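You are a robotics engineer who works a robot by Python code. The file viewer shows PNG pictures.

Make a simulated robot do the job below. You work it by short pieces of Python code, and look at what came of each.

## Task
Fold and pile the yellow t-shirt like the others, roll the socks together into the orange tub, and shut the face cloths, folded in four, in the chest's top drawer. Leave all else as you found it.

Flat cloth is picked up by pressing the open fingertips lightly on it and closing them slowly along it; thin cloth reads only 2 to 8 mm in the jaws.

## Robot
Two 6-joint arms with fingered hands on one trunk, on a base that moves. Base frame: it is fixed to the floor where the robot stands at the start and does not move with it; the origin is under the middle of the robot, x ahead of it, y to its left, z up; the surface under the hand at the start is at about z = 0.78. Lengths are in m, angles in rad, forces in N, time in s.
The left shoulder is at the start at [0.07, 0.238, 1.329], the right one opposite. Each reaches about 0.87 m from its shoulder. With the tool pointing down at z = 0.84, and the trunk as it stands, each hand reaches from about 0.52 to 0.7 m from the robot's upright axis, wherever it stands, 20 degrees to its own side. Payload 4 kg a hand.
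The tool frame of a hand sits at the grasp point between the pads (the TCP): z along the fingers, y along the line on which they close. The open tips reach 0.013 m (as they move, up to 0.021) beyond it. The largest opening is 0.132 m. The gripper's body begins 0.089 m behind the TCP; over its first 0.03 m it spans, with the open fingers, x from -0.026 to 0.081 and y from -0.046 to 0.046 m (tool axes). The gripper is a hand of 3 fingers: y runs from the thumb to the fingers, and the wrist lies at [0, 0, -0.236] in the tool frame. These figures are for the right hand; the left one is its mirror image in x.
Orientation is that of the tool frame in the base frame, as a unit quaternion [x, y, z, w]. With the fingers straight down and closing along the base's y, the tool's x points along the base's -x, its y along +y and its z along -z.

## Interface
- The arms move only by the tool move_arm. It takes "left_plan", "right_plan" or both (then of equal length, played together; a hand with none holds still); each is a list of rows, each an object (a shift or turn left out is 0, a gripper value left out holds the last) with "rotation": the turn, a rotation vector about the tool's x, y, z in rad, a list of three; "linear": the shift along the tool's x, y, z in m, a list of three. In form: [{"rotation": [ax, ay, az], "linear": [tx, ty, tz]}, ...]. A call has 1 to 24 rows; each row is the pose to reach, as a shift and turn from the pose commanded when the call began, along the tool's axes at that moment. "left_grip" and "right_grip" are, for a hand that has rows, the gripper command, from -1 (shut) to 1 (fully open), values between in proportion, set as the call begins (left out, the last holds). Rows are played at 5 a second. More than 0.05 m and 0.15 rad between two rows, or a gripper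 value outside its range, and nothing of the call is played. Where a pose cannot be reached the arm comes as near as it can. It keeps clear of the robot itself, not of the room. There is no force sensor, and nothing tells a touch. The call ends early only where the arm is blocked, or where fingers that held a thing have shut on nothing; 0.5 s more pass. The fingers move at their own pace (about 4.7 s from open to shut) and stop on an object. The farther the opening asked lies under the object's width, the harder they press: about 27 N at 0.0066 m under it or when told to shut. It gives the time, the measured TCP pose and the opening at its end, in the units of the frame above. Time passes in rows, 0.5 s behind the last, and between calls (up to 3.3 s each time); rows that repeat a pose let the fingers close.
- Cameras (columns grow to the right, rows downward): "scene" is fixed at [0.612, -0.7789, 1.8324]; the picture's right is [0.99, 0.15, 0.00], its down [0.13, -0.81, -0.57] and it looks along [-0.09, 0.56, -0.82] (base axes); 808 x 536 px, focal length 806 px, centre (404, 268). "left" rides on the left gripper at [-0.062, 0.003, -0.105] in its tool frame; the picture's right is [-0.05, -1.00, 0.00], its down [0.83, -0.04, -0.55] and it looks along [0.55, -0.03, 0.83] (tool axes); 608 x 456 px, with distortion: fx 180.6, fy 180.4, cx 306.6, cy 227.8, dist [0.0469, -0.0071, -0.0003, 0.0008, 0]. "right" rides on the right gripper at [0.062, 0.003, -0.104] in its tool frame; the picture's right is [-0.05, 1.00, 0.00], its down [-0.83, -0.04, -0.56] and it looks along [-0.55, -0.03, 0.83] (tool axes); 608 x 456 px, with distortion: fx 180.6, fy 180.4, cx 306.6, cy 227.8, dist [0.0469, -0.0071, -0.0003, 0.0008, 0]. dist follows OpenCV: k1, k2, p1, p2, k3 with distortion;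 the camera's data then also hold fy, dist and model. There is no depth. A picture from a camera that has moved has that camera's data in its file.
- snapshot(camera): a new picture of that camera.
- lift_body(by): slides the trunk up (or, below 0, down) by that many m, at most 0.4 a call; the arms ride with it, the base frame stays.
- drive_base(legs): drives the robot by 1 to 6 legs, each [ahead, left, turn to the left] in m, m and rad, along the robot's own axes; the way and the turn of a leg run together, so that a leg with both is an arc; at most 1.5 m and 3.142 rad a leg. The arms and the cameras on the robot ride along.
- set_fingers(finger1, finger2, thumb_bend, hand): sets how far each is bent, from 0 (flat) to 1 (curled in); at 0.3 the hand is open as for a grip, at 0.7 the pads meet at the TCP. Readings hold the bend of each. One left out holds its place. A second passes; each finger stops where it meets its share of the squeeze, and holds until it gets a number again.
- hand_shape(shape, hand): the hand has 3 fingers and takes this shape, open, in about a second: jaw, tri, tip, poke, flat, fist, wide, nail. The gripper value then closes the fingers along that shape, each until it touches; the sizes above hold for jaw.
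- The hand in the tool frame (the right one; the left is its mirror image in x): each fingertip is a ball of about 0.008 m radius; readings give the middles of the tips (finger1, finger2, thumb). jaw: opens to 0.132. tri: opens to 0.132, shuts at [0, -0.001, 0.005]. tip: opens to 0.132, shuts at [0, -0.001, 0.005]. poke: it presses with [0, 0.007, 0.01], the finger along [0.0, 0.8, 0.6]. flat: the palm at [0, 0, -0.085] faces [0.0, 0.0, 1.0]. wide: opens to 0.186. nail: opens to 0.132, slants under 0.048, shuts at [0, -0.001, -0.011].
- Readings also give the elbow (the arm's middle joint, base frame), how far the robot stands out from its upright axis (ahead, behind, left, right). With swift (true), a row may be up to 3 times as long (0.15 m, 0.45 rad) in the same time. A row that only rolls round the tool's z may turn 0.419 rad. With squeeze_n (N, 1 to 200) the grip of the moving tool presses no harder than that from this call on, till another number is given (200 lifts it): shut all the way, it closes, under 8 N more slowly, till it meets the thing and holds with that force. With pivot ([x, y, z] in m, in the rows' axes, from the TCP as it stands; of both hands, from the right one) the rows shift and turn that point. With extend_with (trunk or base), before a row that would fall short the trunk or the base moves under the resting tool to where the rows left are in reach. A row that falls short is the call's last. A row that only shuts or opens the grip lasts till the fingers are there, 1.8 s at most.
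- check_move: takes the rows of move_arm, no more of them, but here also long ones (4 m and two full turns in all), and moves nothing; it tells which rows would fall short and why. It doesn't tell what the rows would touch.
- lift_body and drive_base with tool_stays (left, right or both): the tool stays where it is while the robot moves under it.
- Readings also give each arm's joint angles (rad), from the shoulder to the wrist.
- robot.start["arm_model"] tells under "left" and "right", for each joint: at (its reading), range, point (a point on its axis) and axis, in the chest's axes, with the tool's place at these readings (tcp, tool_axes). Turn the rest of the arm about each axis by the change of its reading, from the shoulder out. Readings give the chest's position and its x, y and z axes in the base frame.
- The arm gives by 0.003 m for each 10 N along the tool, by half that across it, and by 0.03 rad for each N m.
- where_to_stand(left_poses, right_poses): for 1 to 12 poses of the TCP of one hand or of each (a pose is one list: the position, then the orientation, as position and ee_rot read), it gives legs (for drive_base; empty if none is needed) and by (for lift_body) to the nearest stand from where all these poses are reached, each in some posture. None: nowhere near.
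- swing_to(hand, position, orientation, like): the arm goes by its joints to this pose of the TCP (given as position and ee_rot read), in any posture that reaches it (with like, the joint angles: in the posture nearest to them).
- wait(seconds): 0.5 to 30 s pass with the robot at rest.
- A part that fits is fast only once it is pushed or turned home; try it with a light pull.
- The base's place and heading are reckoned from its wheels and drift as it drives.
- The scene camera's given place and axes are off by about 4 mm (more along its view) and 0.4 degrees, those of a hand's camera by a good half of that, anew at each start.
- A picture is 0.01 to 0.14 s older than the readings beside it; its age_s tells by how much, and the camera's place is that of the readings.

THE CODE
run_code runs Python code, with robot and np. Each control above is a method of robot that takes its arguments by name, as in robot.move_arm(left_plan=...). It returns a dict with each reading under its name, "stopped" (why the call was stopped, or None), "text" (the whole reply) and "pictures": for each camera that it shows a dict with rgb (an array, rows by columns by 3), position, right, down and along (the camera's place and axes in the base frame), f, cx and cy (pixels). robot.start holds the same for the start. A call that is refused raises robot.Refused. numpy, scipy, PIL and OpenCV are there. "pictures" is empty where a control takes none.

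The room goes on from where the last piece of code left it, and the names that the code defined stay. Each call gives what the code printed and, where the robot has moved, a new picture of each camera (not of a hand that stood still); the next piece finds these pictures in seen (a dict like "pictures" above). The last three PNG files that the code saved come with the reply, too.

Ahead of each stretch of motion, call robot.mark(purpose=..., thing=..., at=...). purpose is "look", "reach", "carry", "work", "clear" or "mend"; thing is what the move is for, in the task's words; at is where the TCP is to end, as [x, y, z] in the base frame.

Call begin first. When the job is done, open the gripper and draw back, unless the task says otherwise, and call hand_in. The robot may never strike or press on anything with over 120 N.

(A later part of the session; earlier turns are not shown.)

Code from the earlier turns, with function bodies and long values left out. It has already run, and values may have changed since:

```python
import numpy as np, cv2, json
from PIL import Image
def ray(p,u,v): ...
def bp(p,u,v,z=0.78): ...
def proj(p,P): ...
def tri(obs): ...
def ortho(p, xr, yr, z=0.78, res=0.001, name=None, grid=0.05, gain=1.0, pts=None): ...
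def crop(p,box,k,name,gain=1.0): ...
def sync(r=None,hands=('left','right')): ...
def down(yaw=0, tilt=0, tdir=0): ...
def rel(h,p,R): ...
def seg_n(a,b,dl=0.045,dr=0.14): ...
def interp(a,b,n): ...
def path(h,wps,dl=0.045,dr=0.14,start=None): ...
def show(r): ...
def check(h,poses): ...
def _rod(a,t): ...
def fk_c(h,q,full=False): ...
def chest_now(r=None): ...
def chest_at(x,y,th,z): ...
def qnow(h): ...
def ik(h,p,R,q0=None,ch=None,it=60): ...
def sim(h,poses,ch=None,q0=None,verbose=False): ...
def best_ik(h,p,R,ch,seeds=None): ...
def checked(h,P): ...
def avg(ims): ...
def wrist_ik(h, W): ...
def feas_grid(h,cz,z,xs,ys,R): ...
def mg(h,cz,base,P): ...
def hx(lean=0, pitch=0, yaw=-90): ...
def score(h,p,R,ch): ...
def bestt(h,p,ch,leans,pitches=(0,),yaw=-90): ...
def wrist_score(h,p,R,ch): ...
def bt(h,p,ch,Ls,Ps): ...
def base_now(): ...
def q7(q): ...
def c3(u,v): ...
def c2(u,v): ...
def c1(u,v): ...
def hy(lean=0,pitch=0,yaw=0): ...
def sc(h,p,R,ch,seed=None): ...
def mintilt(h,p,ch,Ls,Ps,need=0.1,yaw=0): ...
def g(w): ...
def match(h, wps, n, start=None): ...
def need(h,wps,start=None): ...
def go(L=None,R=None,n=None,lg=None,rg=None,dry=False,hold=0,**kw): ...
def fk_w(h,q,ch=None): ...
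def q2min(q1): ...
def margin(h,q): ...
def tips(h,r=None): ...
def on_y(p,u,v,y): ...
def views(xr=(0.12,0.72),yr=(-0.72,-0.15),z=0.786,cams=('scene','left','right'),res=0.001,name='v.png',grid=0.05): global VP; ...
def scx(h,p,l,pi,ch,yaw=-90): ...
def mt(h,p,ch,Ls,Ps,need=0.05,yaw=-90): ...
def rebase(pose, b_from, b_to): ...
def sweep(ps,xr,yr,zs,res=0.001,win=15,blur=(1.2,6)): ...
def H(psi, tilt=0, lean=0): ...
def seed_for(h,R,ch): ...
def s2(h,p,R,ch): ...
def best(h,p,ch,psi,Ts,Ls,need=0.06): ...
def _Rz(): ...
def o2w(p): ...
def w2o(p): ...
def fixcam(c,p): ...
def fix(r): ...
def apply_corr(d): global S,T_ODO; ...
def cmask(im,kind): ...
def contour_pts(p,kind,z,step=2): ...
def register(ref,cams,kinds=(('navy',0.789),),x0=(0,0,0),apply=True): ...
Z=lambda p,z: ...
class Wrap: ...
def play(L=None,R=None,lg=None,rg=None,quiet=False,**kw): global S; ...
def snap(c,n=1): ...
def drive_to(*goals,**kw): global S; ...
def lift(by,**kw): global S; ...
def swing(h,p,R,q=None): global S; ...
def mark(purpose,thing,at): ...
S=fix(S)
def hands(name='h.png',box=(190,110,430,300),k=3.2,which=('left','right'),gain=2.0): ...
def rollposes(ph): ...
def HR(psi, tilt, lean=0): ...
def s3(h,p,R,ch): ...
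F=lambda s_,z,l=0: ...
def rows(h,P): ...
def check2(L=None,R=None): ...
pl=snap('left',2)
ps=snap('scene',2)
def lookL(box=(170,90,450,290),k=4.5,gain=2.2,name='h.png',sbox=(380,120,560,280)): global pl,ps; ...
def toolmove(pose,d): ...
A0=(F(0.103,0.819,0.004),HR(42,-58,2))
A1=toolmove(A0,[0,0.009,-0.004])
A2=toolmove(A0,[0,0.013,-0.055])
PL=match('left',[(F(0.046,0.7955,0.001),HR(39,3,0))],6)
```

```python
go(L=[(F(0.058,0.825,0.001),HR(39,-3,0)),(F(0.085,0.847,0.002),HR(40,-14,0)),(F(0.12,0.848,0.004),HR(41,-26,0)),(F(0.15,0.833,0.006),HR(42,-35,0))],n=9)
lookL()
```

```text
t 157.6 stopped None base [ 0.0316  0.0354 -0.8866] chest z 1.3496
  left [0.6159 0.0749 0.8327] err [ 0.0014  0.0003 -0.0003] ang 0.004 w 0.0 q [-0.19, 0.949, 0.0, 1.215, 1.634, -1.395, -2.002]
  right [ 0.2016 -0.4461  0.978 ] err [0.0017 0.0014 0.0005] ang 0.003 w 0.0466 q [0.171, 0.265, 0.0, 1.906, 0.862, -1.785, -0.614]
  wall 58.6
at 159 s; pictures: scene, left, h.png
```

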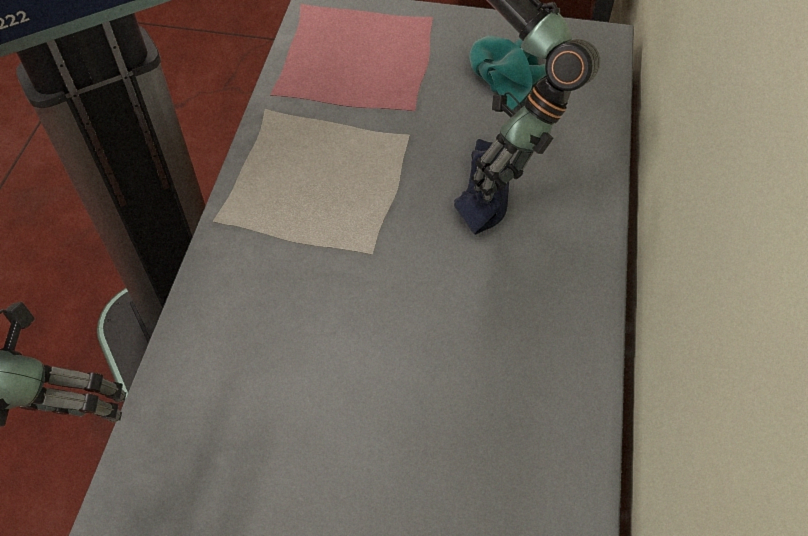

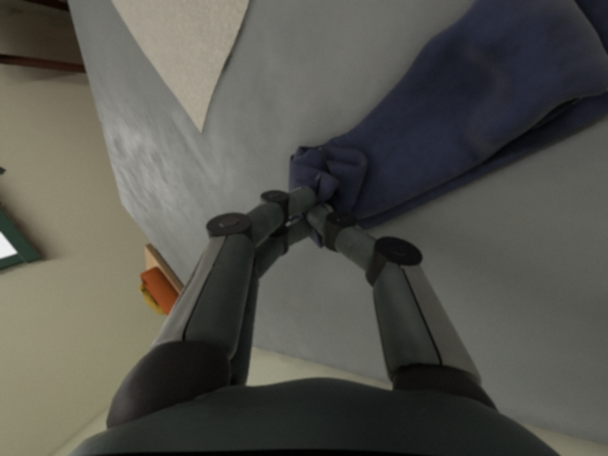

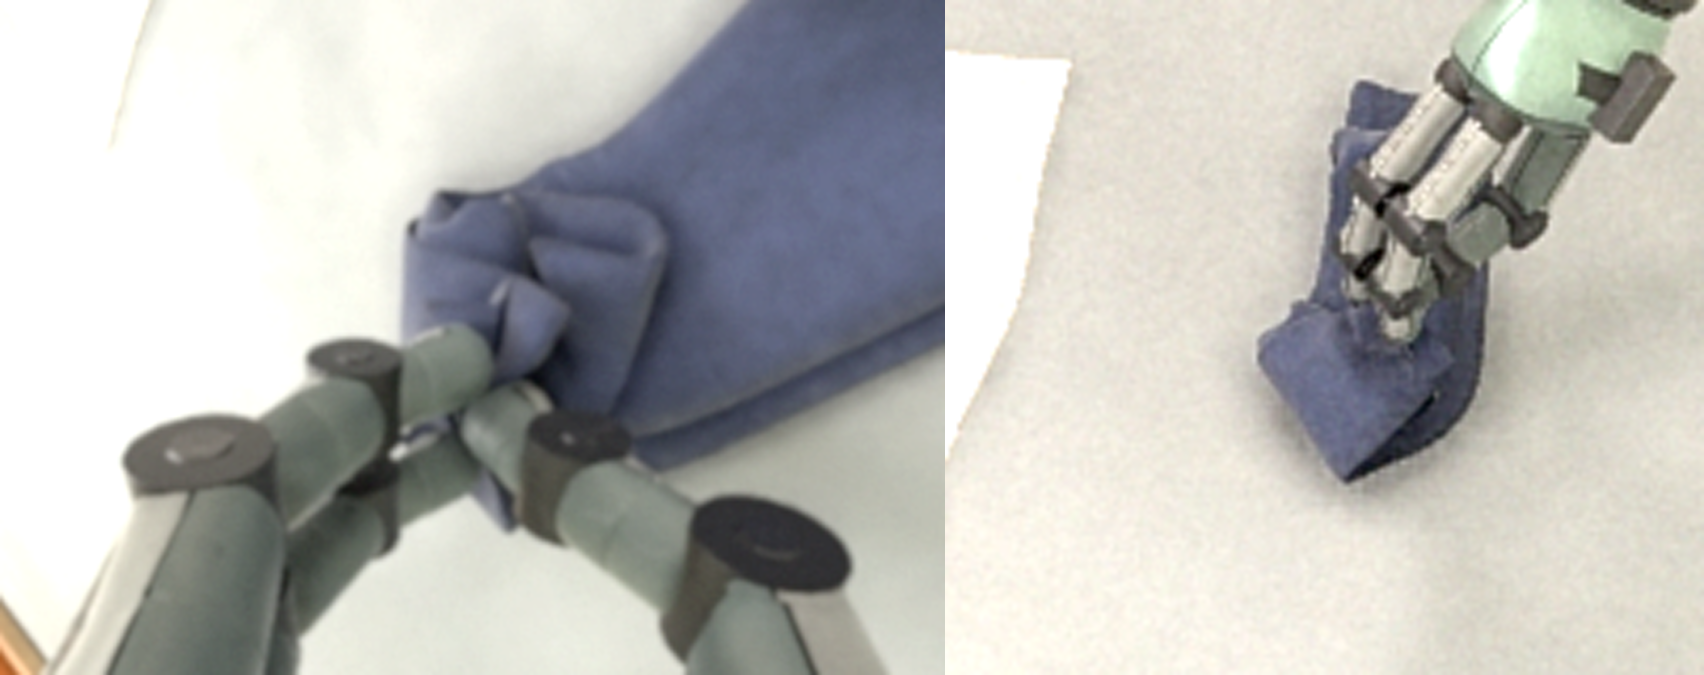

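```python
A0=(F(0.157,0.823,0.007),HR(42,-33,0))
PL=match('left',[A0],2)
play(PL,quiet=True)
A1=(F(0.162,0.831,0.007),HR(42,-30,0))
PL=[A0]+match('left',[A1],3)+match('left',[(F(0.165,0.865,0.007),HR(44,-15,0)),(F(0.11,0.875,0.004),HR(44,10,0))],7,start=A1)
if check2(PL): play(PL,lg=g(0.04))
robot.wait(seconds=0.5)
lookL(box=(230,90,450,230),k=6,gain=2.3)
Image.fromarray(np.hstack([ortho(p,(0.5,0.70),(-0.02,0.26),z=z_,res=0.0004,gain=2.2,grid=0.02,pts=[F(s_,0) for s_ in (0,0.05,0.1,0.15)]) for p,z_ in ((ps,0.805),(pl,0.805))])).save('v.png')
```

```text
t 163.3 stopped None base [ 0.0316  0.0354 -0.8866] chest z 1.3496
  left [0.5853 0.0487 0.8747] err [ 0.0011  0.0003 -0.0003] ang 0.004 w 0.0418 q [-0.297, 0.803, 0.0, 1.995, 0.593, -1.644, -1.187]
  right [ 0.2015 -0.4463  0.978 ] err [0.0016 0.0012 0.0005] ang 0.003 w 0.0466 q [0.171, 0.265, 0.0, 1.906, 0.862, -1.785, -0.616]
  wall 26.4
at 164 s; pictures: scene, left, h.png, v.png
```

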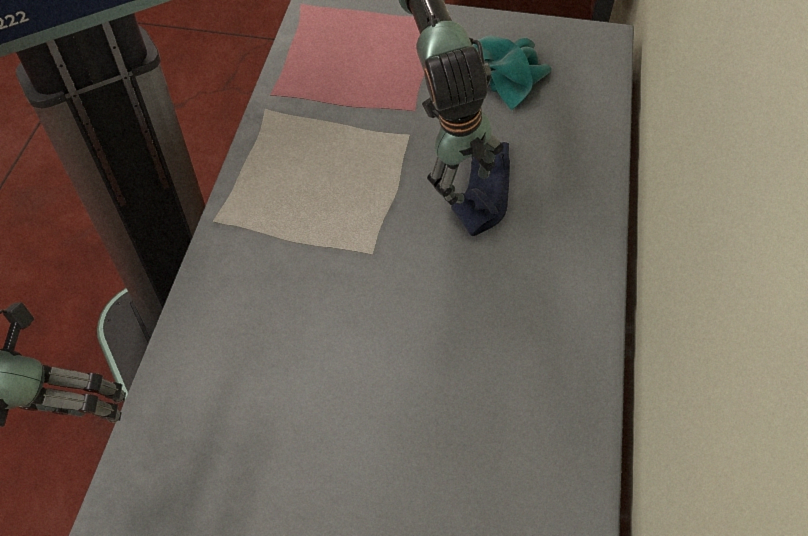

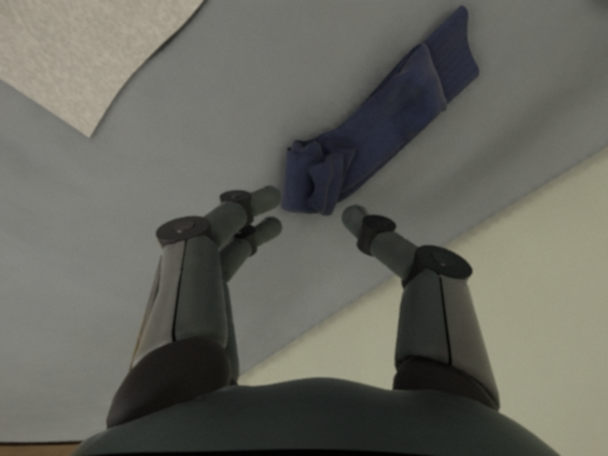

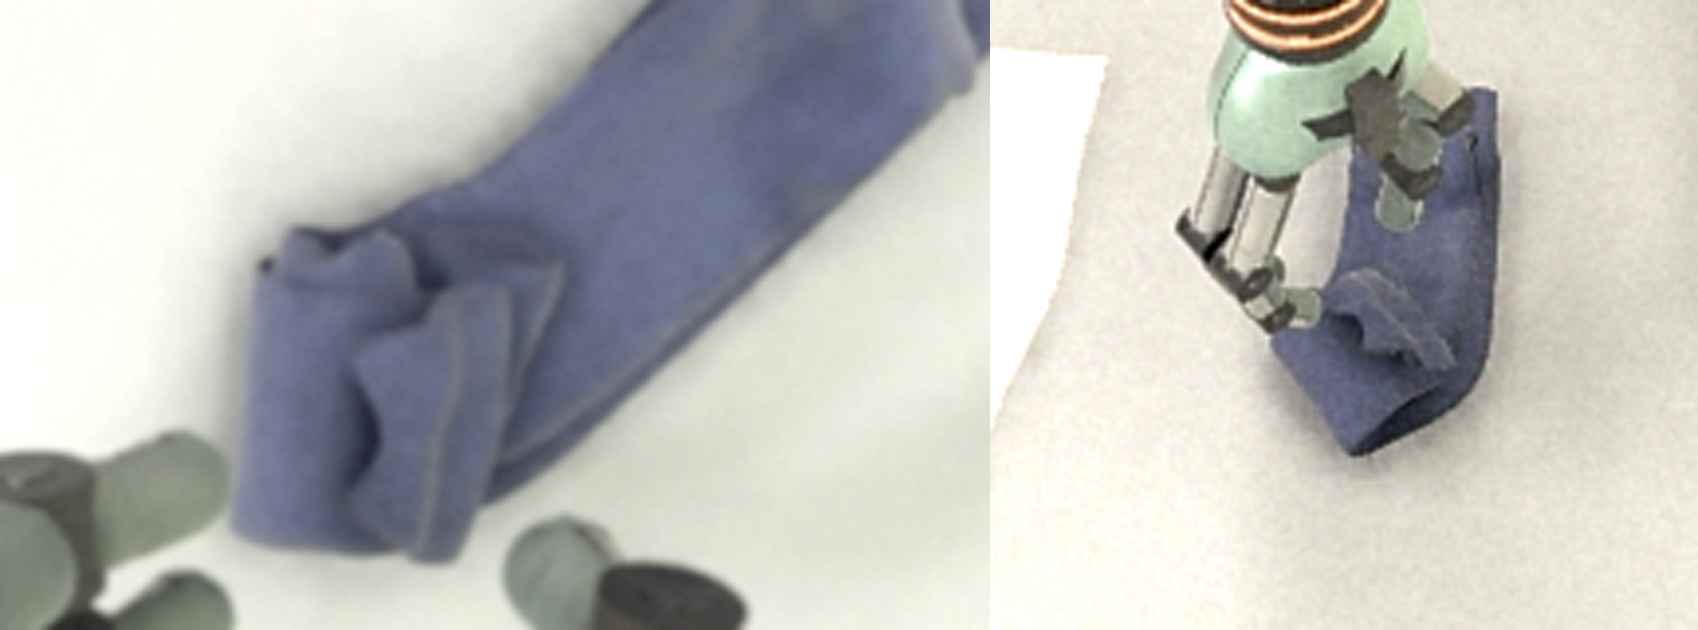

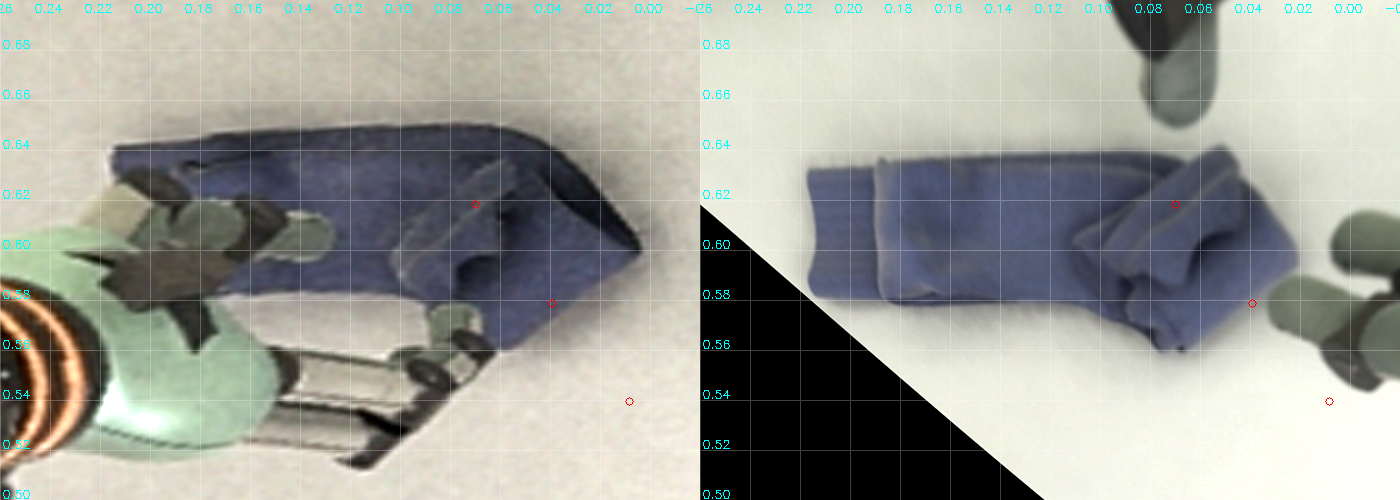

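```python
go(L=[(F(0.104,0.845,0.003),HR(40,18,0)),(F(0.105,0.8035,0.003),HR(40,18,0))],n=6)
print(tips('left'))
PL=match('left',[(F(0.121,0.7985,0.003),HR(40,16,0))],7)
if check2(PL): play(PL+PL[-1:],lg=-1,squeeze_n=15)
print(S['left_fingertips'])
lookL()
```

```text
t 165.4 stopped None base [ 0.0316  0.0354 -0.8866] chest z 1.3496
  left [0.5814 0.0442 0.8031] err [ 0.0005 -0.0003 -0.0004] ang 0.005 w 0.0418 q [-0.258, 0.461, 0.0, 1.826, 0.133, -1.585, -1.443]
  right [ 0.2011 -0.4466  0.9779] err [0.0012 0.0009 0.0004] ang 0.003 w 0.0466 q [0.171, 0.265, 0.0, 1.906, 0.862, -1.785, -0.614]
  wall 6.5
[[0.5546 0.0369 0.789 ]
 [0.5693 0.0192 0.7902]
 [0.6038 0.0629 0.808 ]]
t 167.6 stopped None base [ 0.0316  0.0354 -0.8866] chest z 1.3496
  left [0.5942 0.0545 0.8006] err [0.0007 0.0001 0.0021] ang 0.004 w 0.0033 q [-0.267, 0.541, 0.0, 1.796, 0.243, -1.534, -1.426]
  right [ 0.2005 -0.4464  0.9779] err [0.0006 0.0011 0.0004] ang 0.003 w 0.0466 q [0.171, 0.265, 0.0, 1.906, 0.862, -1.785, -0.616]
  wall 26.4
[[-0.0118, 0.0089, 0.0069], [0.0123, 0.0108, 0.0064], [0.0004, -0.0136, 0.0054]]
at 169 s; pictures: scene, left, h.png
```

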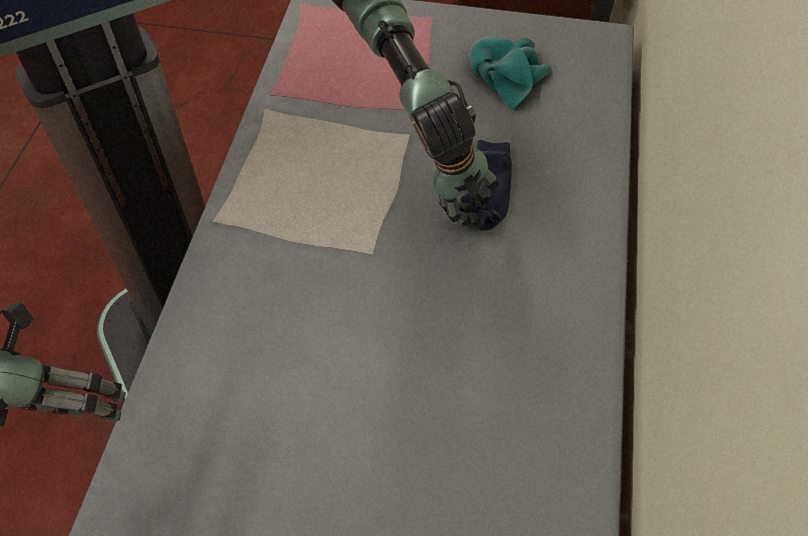

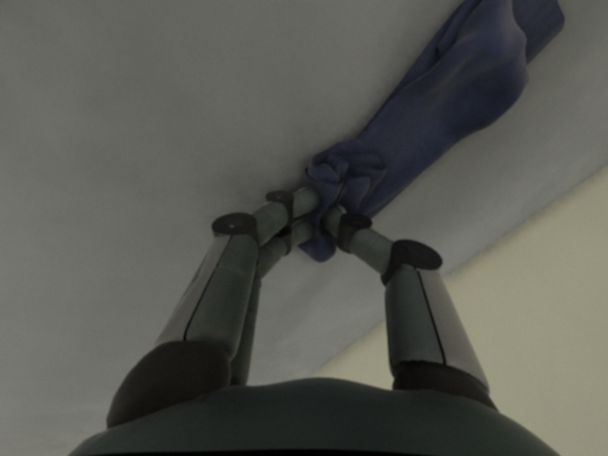

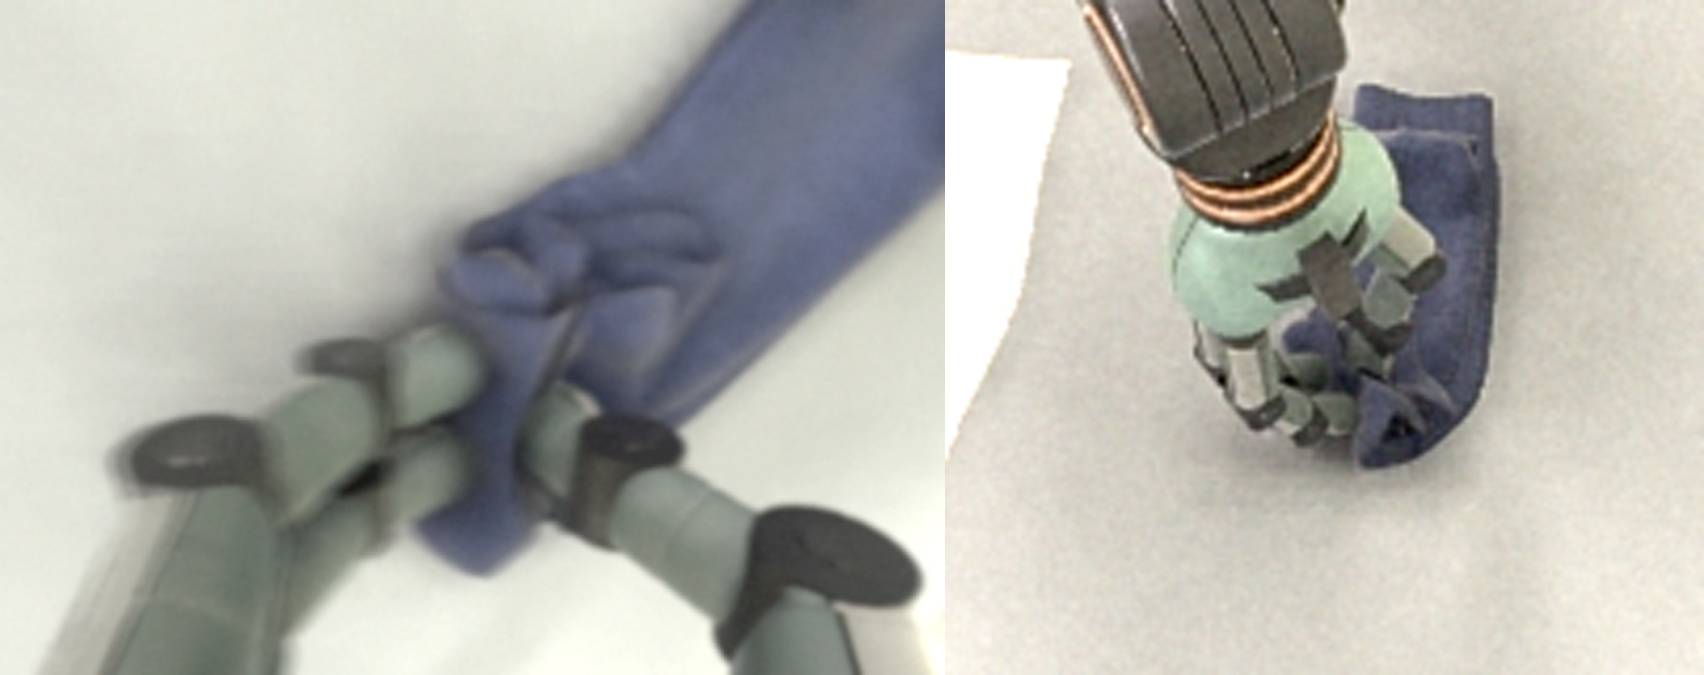

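```python
go(L=[([0.599,0.061,0.824],HR(47,2,0)),([0.609,0.084,0.838],HR(65,-22,2)),([0.613,0.112,0.833],HR(82,-42,2)),([0.613,0.126,0.826],HR(88,-50,2))],n=12)
lookL()
```

```text
t 173.0 stopped None base [ 0.0316  0.0354 -0.8866] chest z 1.3496
  left [0.6141 0.1265 0.8262] err [0.0011 0.0005 0.0002] ang 0.008 w 0.0 q [-0.806, 1.098, 0.0, 1.309, 2.796, -0.747, -2.257]
  right [ 0.2013 -0.4459  0.9781] err [0.0014 0.0016 0.0006] ang 0.003 w 0.0466 q [0.173, 0.264, 0.0, 1.902, 0.86, -1.785, -0.616]
  wall 39.8
at 173 s; pictures: scene, left, h.png
```

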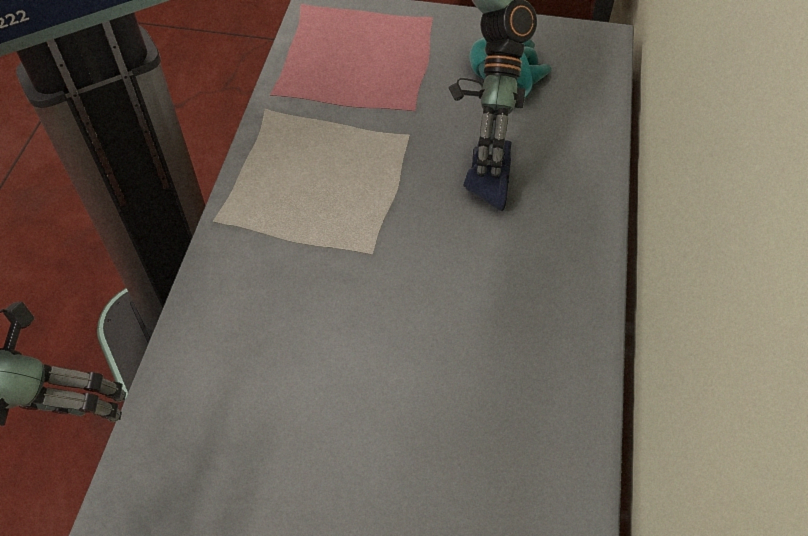

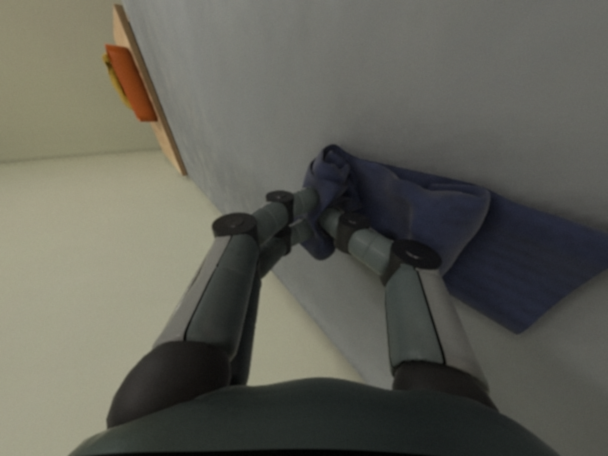

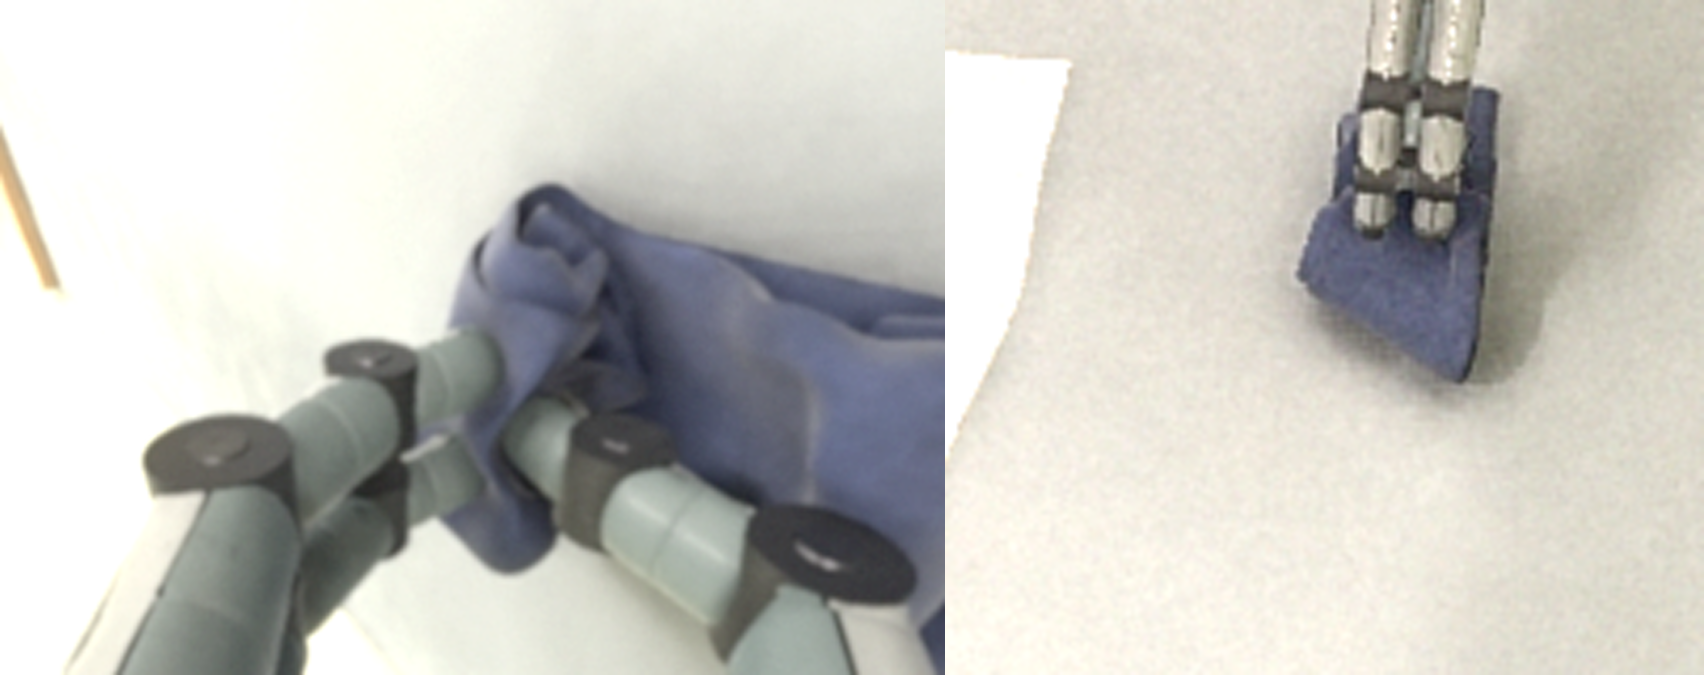

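```python
A0=([0.613,0.128,0.823],HR(88,-47,2))
PL=match('left',[A0],1); PL+=match('left',[([0.613,0.132,0.827],HR(88,-44,2))],3,start=PL[-1])
PL+=match('left',[([0.613,0.155,0.835],HR(88,-36,2)),([0.613,0.16,0.865],HR(86,-22,2)),([0.608,0.10,0.88],HR(76,12,0))],10,start=PL[-1])
if check2(PL): play(PL,lg=g(0.045))
robot.wait(seconds=0.5)
lookL(box=(230,90,450,230),k=6,gain=2.3)
Image.fromarray(np.hstack([ortho(p,(0.52,0.70),(0.02,0.28),z=z_,res=0.0004,gain=2.2,grid=0.02) for p,z_ in ((ps,0.805),(pl,0.805))])).save('v.png')
```

```text
left hand would fall short: row 5, 6, 7, 8, 9, 10, 11, 12, 13, 14 (row 5: joint 4 at its end (1 is at the shoulder); short by 0.016 m and 0.087 rad; another posture of the arm reaches the last pose; with extend_with the robot looks for a place from which the rows are in reach)
left fingertips at the last pose, as now bent (base frame): [[0.555, 0.147, 0.873], [0.579, 0.141, 0.873], [0.57, 0.16, 0.879]]
at 174 s; pictures: scene, h.png, v.png
```

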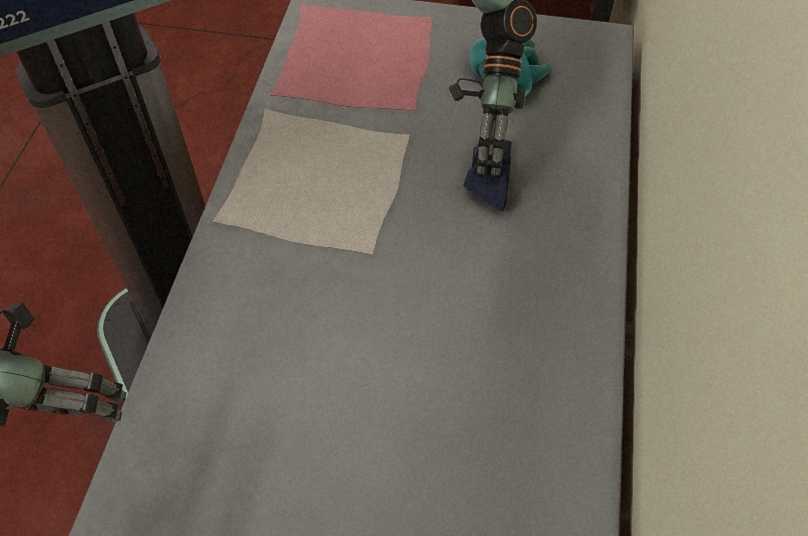

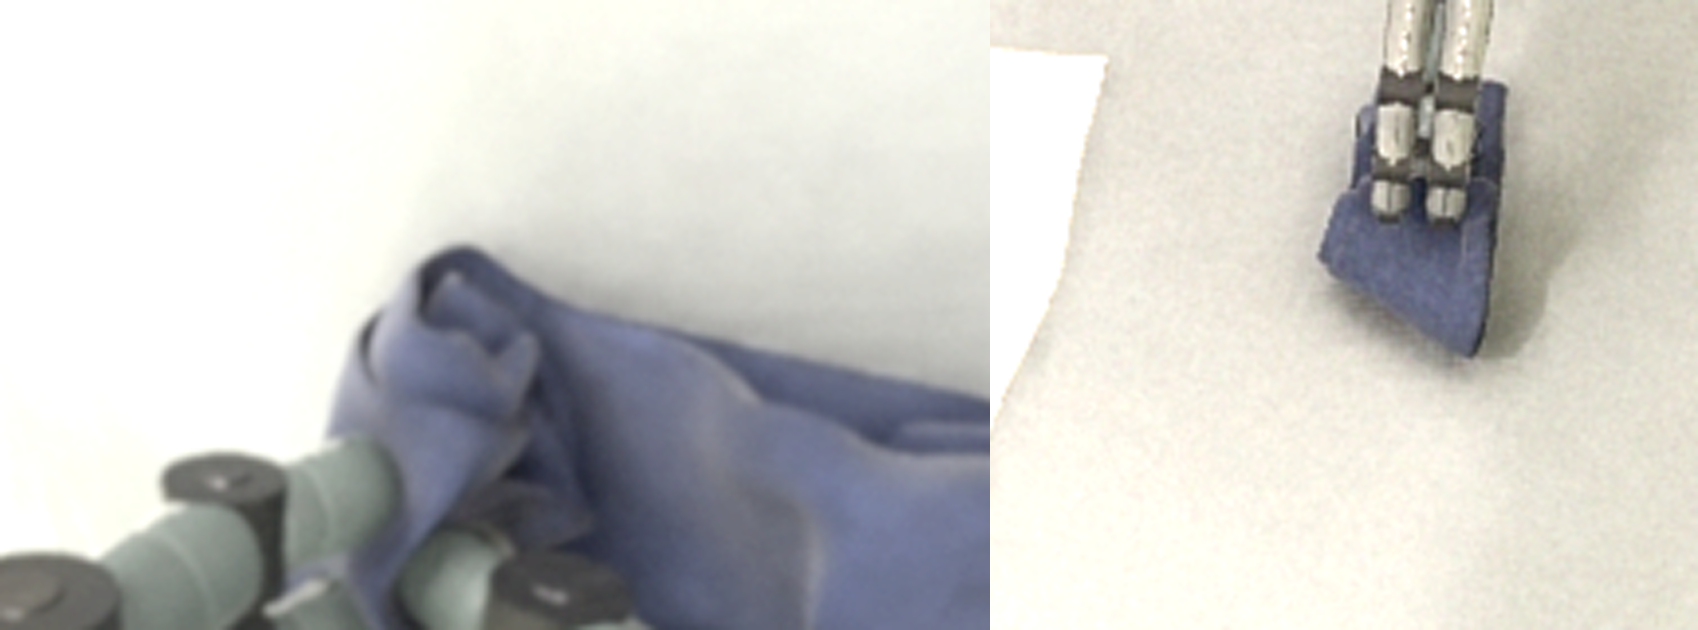

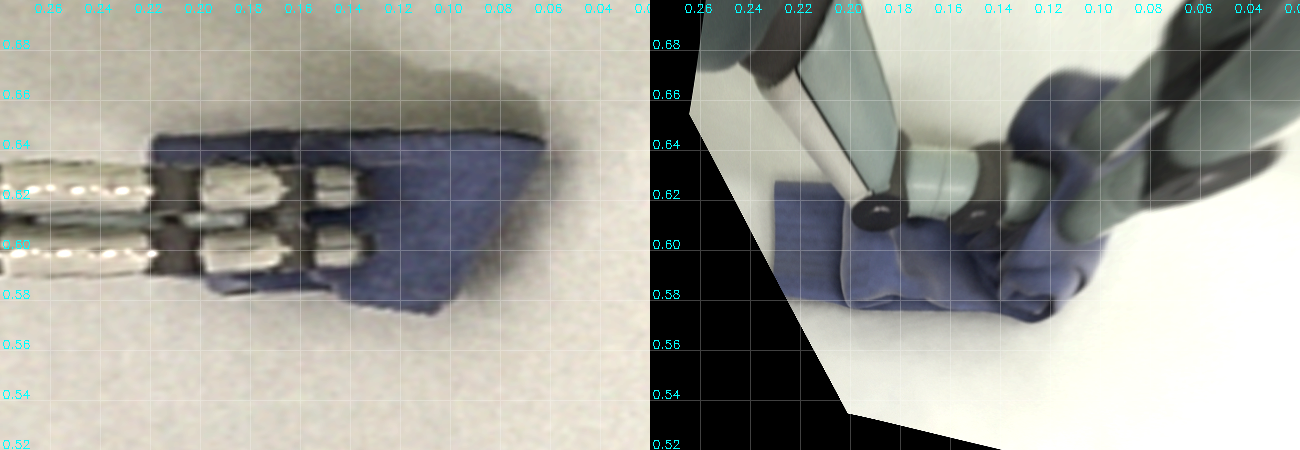

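```python
ok=False
for ln,ps_ in ((-3,84),(-6,80),(-10,76),(-14,72)):
    PL=match('left',[([0.613,0.128,0.823],HR(86,-48,0))],1); PL+=match('left',[([0.614,0.132,0.827],HR(ps_+2,-46,ln/2))],3,start=PL[-1])
    PL+=match('left',[([0.617,0.153,0.835],HR(ps_,-40,ln)),([0.622,0.152,0.865],HR(ps_-4,-28,ln)),([0.615,0.09,0.88],HR(72,5,ln/2))],11,start=PL[-1])
    print(ln,sim('left',PL))
    if 'fall short' not in robot.check_move(left_plan=rows('left',PL))['text']: ok=True; break
if ok:
    play(PL,lg=g(0.045))
    lookL(box=(230,90,450,230),k=6,gain=2.3)
    Image.fromarray(np.hstack([ortho(p,(0.52,0.70),(0.02,0.28),z=z_,res=0.0004,gain=2.2,grid=0.02) for p,z_ in ((ps,0.805),(pl,0.805))])).save('v.png')
```

```text
-3 {'err': 0.0944, 'margin': 0.0, 'jump': np.float64(0.49), 'q': array([-0.38,  1.11,  1.86,  0.99, -1.41, -0.72])}
-6 {'err': 0.0273, 'margin': 0.0, 'jump': np.float64(0.56), 'q': array([-1.05,  2.06,  1.84,  1.58, -0.56, -0.46])}
-10 {'err': 0.0125, 'margin': 0.09, 'jump': np.float64(0.54), 'q': array([-1.07,  2.09,  1.81,  1.7 , -0.56, -0.55])}
-14 {'err': 0.0, 'margin': 0.21, 'jump': np.float64(0.22), 'q': array([-0.27,  1.02,  1.77,  1.  , -1.56, -0.83])}
t 177.3 stopped None base [ 0.0316  0.0353 -0.8866] chest z 1.3496
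  left [0.6158 0.0904 0.88  ] err [0.0008 0.0004 0.    ] ang 0.003 w 0.0459 q [-0.291, 1.047, 0.0, 1.778, 1.025, -1.538, -0.819]
  right [ 0.2014 -0.4462  0.9781] err [0.0015 0.0013 0.0006] ang 0.003 w 0.0466 q [0.171, 0.265, 0.0, 1.908, 0.862, -1.785, -0.614]
  wall 27.4
at 177 s; pictures: scene, left, h.png, v.png
```

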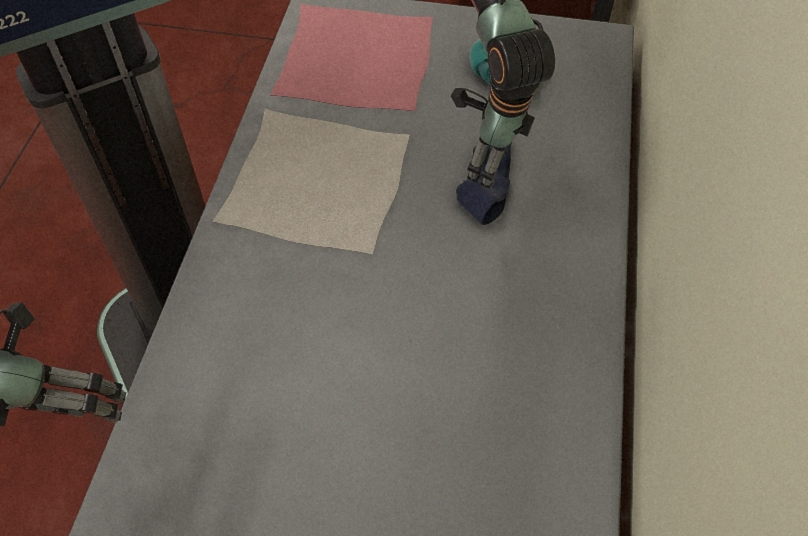

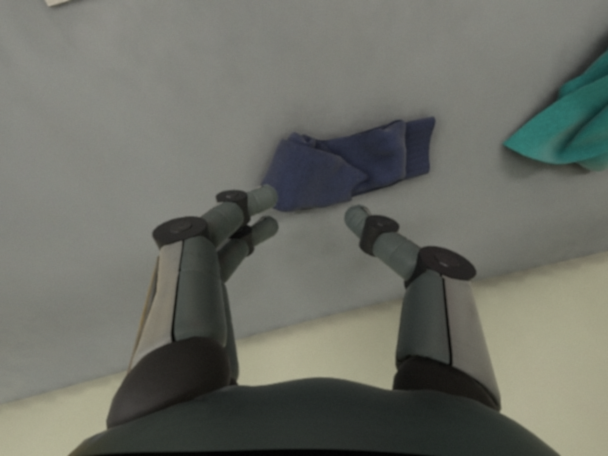

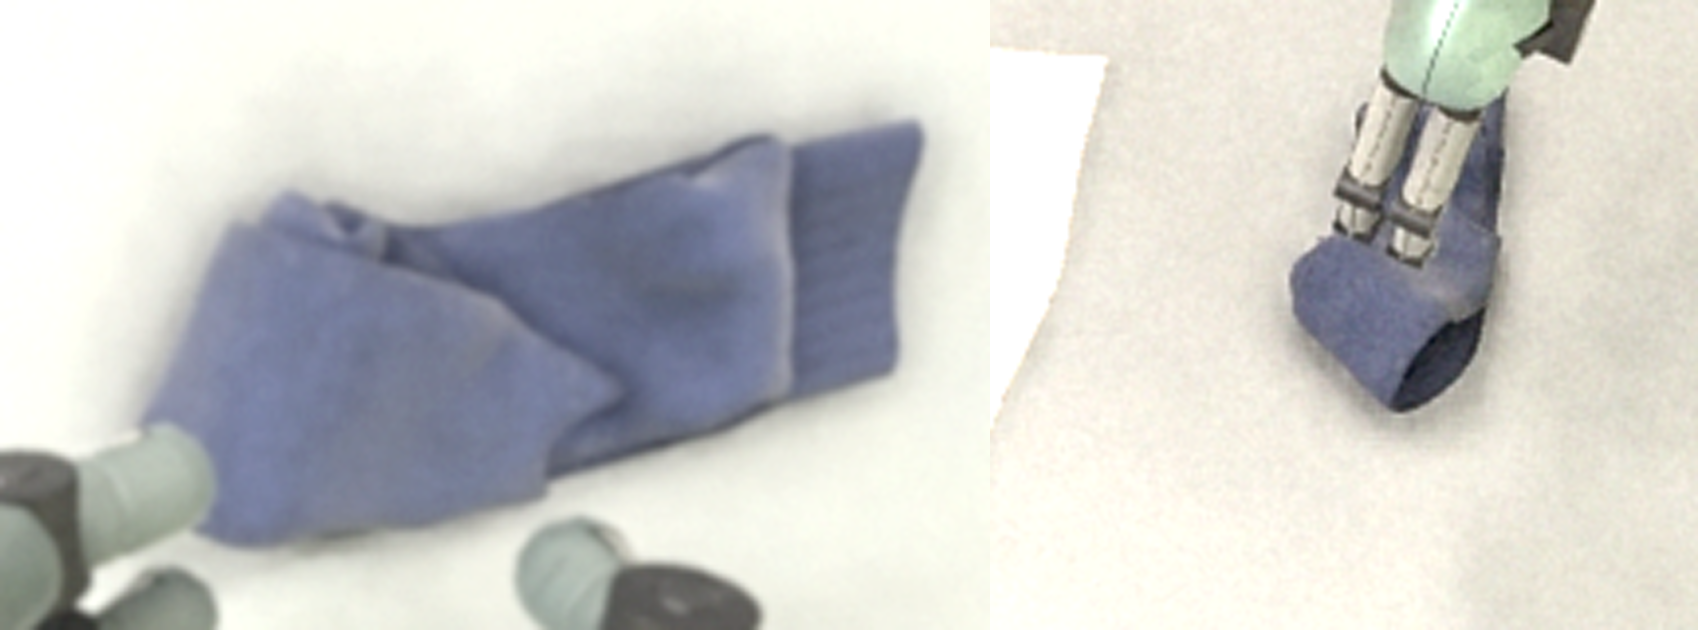

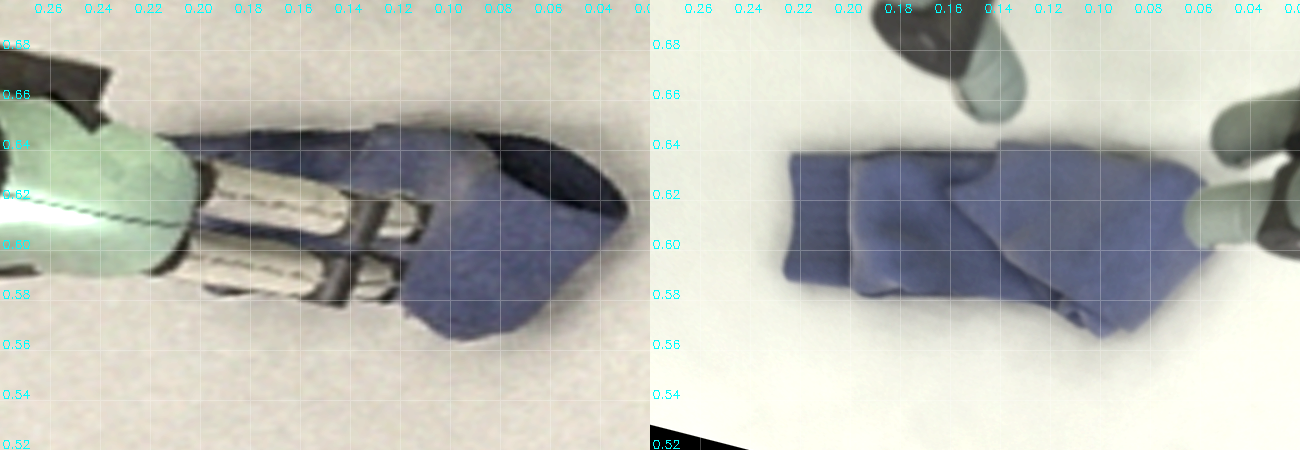

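```python
import inspect
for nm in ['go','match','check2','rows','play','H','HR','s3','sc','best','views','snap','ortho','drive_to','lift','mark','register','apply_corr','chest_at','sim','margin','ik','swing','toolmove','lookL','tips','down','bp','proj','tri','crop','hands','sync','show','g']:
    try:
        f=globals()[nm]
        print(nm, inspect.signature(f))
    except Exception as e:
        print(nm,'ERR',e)
show()
```

```text
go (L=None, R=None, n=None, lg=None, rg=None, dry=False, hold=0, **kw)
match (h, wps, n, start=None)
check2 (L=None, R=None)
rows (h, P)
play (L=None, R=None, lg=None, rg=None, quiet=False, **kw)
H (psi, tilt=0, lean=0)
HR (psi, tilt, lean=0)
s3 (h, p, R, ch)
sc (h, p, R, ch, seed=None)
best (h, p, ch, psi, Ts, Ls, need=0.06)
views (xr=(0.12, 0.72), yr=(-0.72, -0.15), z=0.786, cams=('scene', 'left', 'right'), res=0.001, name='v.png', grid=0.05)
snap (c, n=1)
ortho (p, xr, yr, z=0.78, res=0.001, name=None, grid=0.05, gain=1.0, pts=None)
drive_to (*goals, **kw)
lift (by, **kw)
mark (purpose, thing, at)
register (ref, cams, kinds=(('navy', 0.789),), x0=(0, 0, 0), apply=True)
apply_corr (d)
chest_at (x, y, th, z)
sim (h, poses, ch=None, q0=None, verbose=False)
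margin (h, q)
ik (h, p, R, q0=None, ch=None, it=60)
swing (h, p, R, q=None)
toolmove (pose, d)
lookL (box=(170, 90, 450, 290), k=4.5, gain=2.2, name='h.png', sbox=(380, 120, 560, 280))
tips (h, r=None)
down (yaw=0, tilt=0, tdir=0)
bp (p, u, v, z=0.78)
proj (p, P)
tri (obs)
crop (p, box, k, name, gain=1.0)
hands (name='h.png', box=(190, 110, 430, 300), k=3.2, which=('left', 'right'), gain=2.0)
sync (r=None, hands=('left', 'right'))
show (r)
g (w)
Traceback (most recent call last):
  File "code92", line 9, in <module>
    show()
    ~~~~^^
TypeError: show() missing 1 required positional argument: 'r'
at 177 s; pictures: none, as the robot has not moved
```

```python
show(S)
ps=snap('scene',4); pl=snap('left',4); pr=snap('right',2)
from PIL import Image
Image.fromarray(ps['rgb'].astype(np.uint8)).resize((1616,1072),Image.LANCZOS).save('s.png')
lookL()
print(ps.keys())
```

```text
t 177.3 stopped None base [ 0.0316  0.0353 -0.8866] chest z 1.3496
  left [0.6158 0.0904 0.88  ] err [0.0008 0.0004 0.    ] ang 0.003 w 0.0459 q [-0.291, 1.047, 0.0, 1.778, 1.025, -1.538, -0.819]
  right [ 0.2014 -0.4462  0.9781] err [0.0015 0.0013 0.0006] ang 0.003 w 0.0466 q [0.171, 0.265, 0.0, 1.908, 0.862, -1.785, -0.614]
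dict_keys(['position', 'right', 'down', 'along', 'f', 'cx', 'cy', 'age_s', 'rgb'])
at 177 s; pictures: s.png, h.png
```

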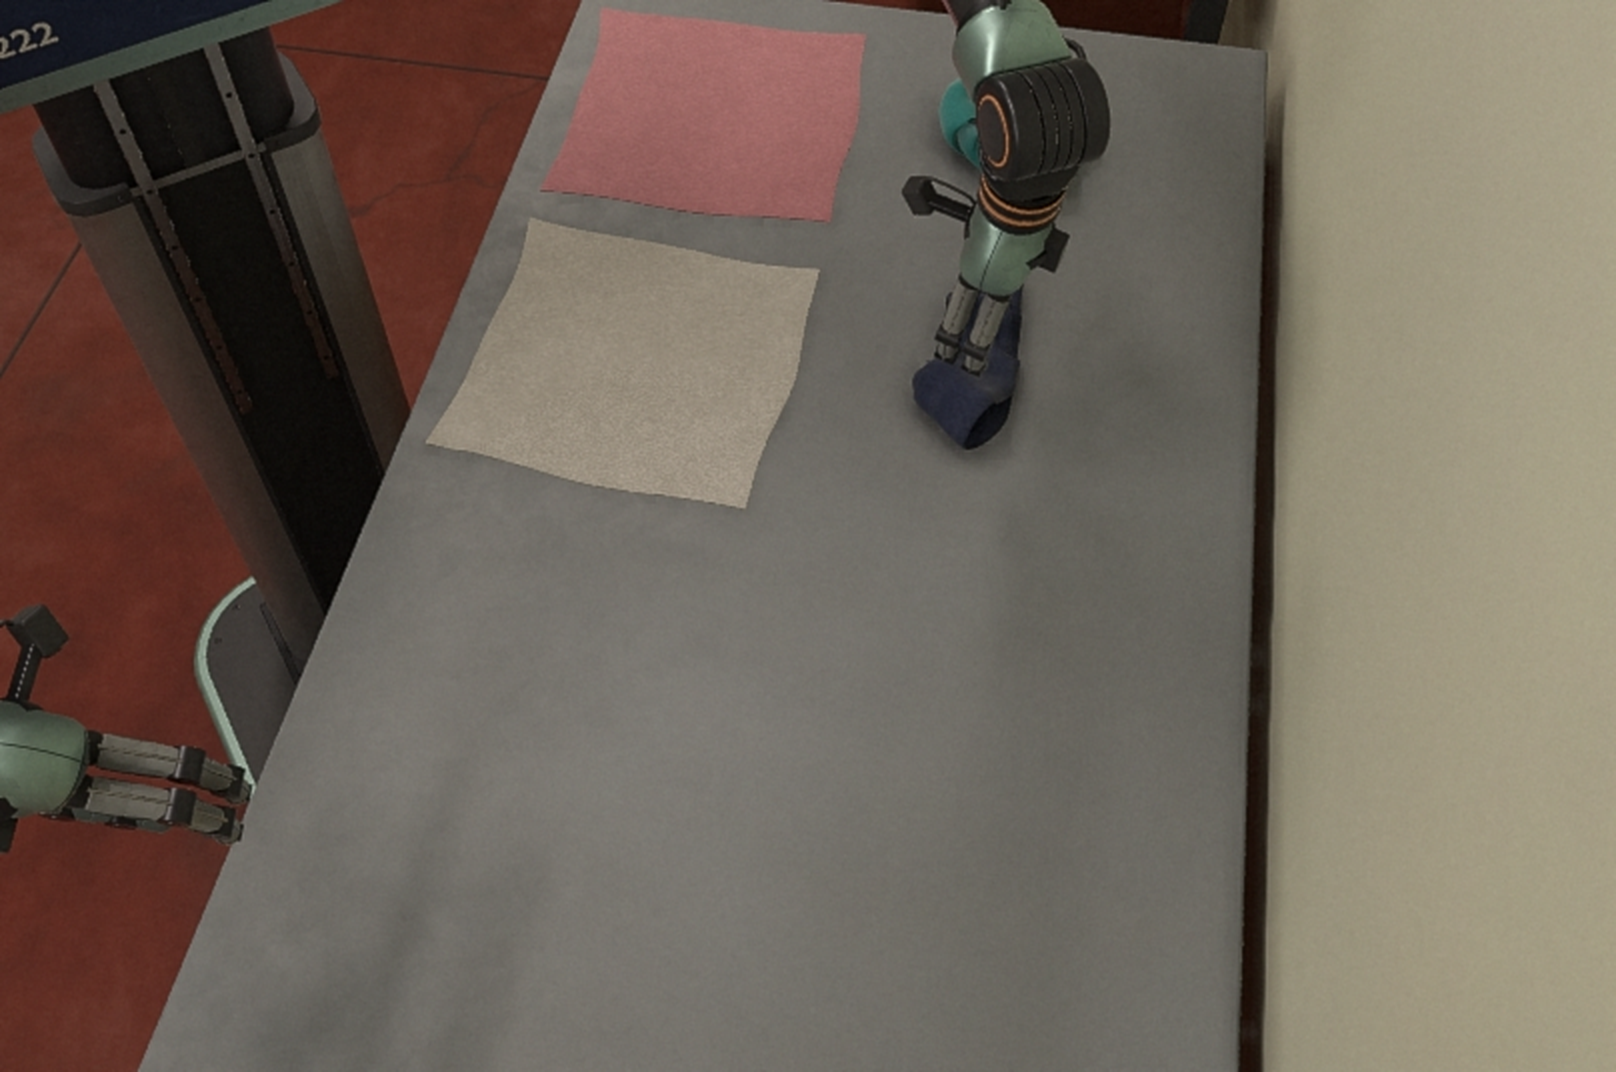

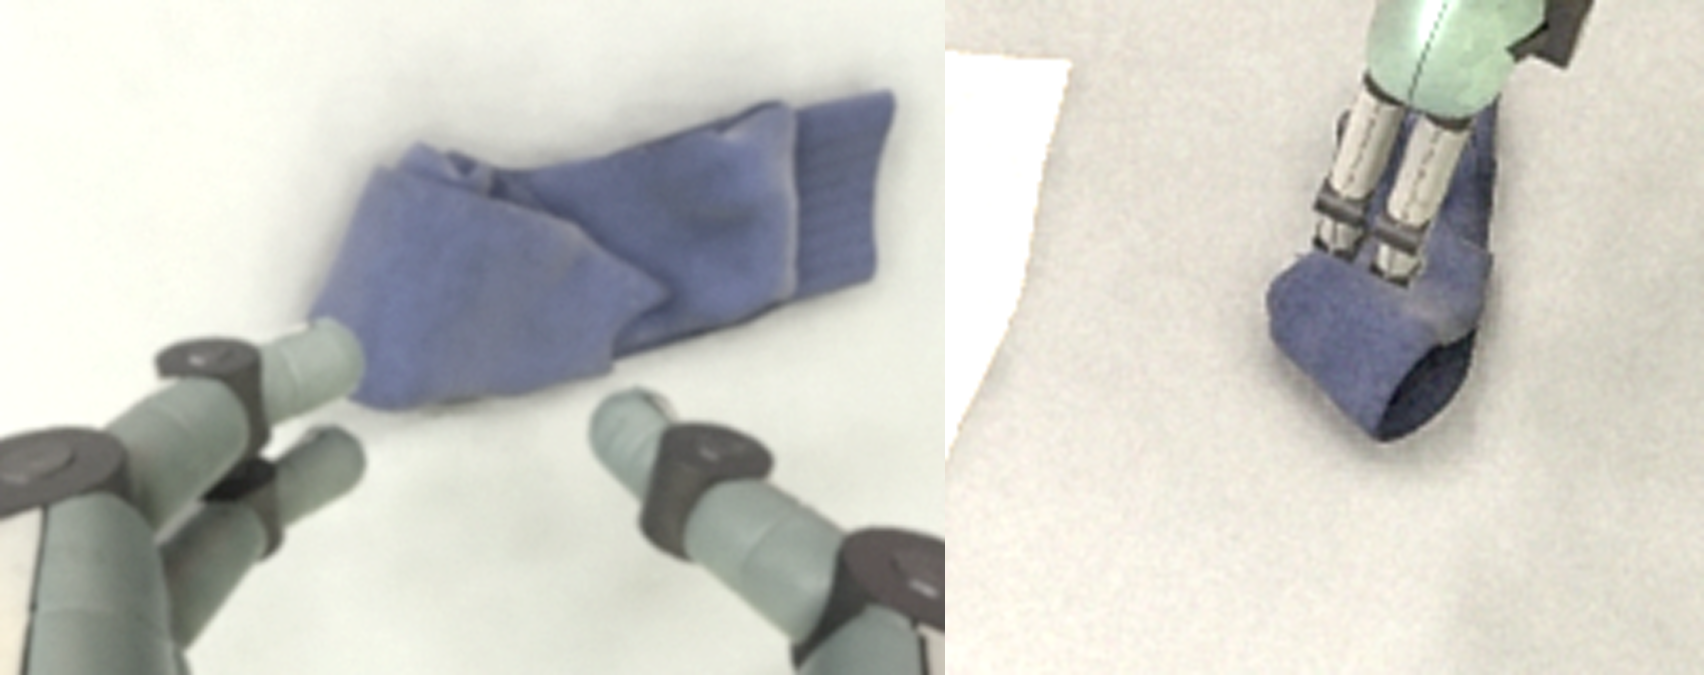

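```python
ps=snap('scene',16); pl=snap('left',12)
import cv2
def zoom(p,box,k,gain=1.0,gamma=1.0):
    x0,y0,x1,y1=box
    a=p['rgb'][y0:y1,x0:x1].astype(np.float32)/255
    a=np.clip((a*gain),0,1)**gamma
    return cv2.resize((a*255).astype(np.uint8),None,fx=k,fy=k,interpolation=cv2.INTER_CUBIC)
a=zoom(ps,(445,150,525,235),10,3.5,0.8)
b=zoom(pl,(230,105,380,190),10,2.2,1.0)
Image.fromarray(a).save('a.png'); Image.fromarray(b).save('b.png')
views((0.50,0.72),(0.0,0.26),z=0.80,cams=('scene','left'),res=0.0003,grid=0.02)
```

```text
at 177 s; pictures: a.png, b.png, v.png
```

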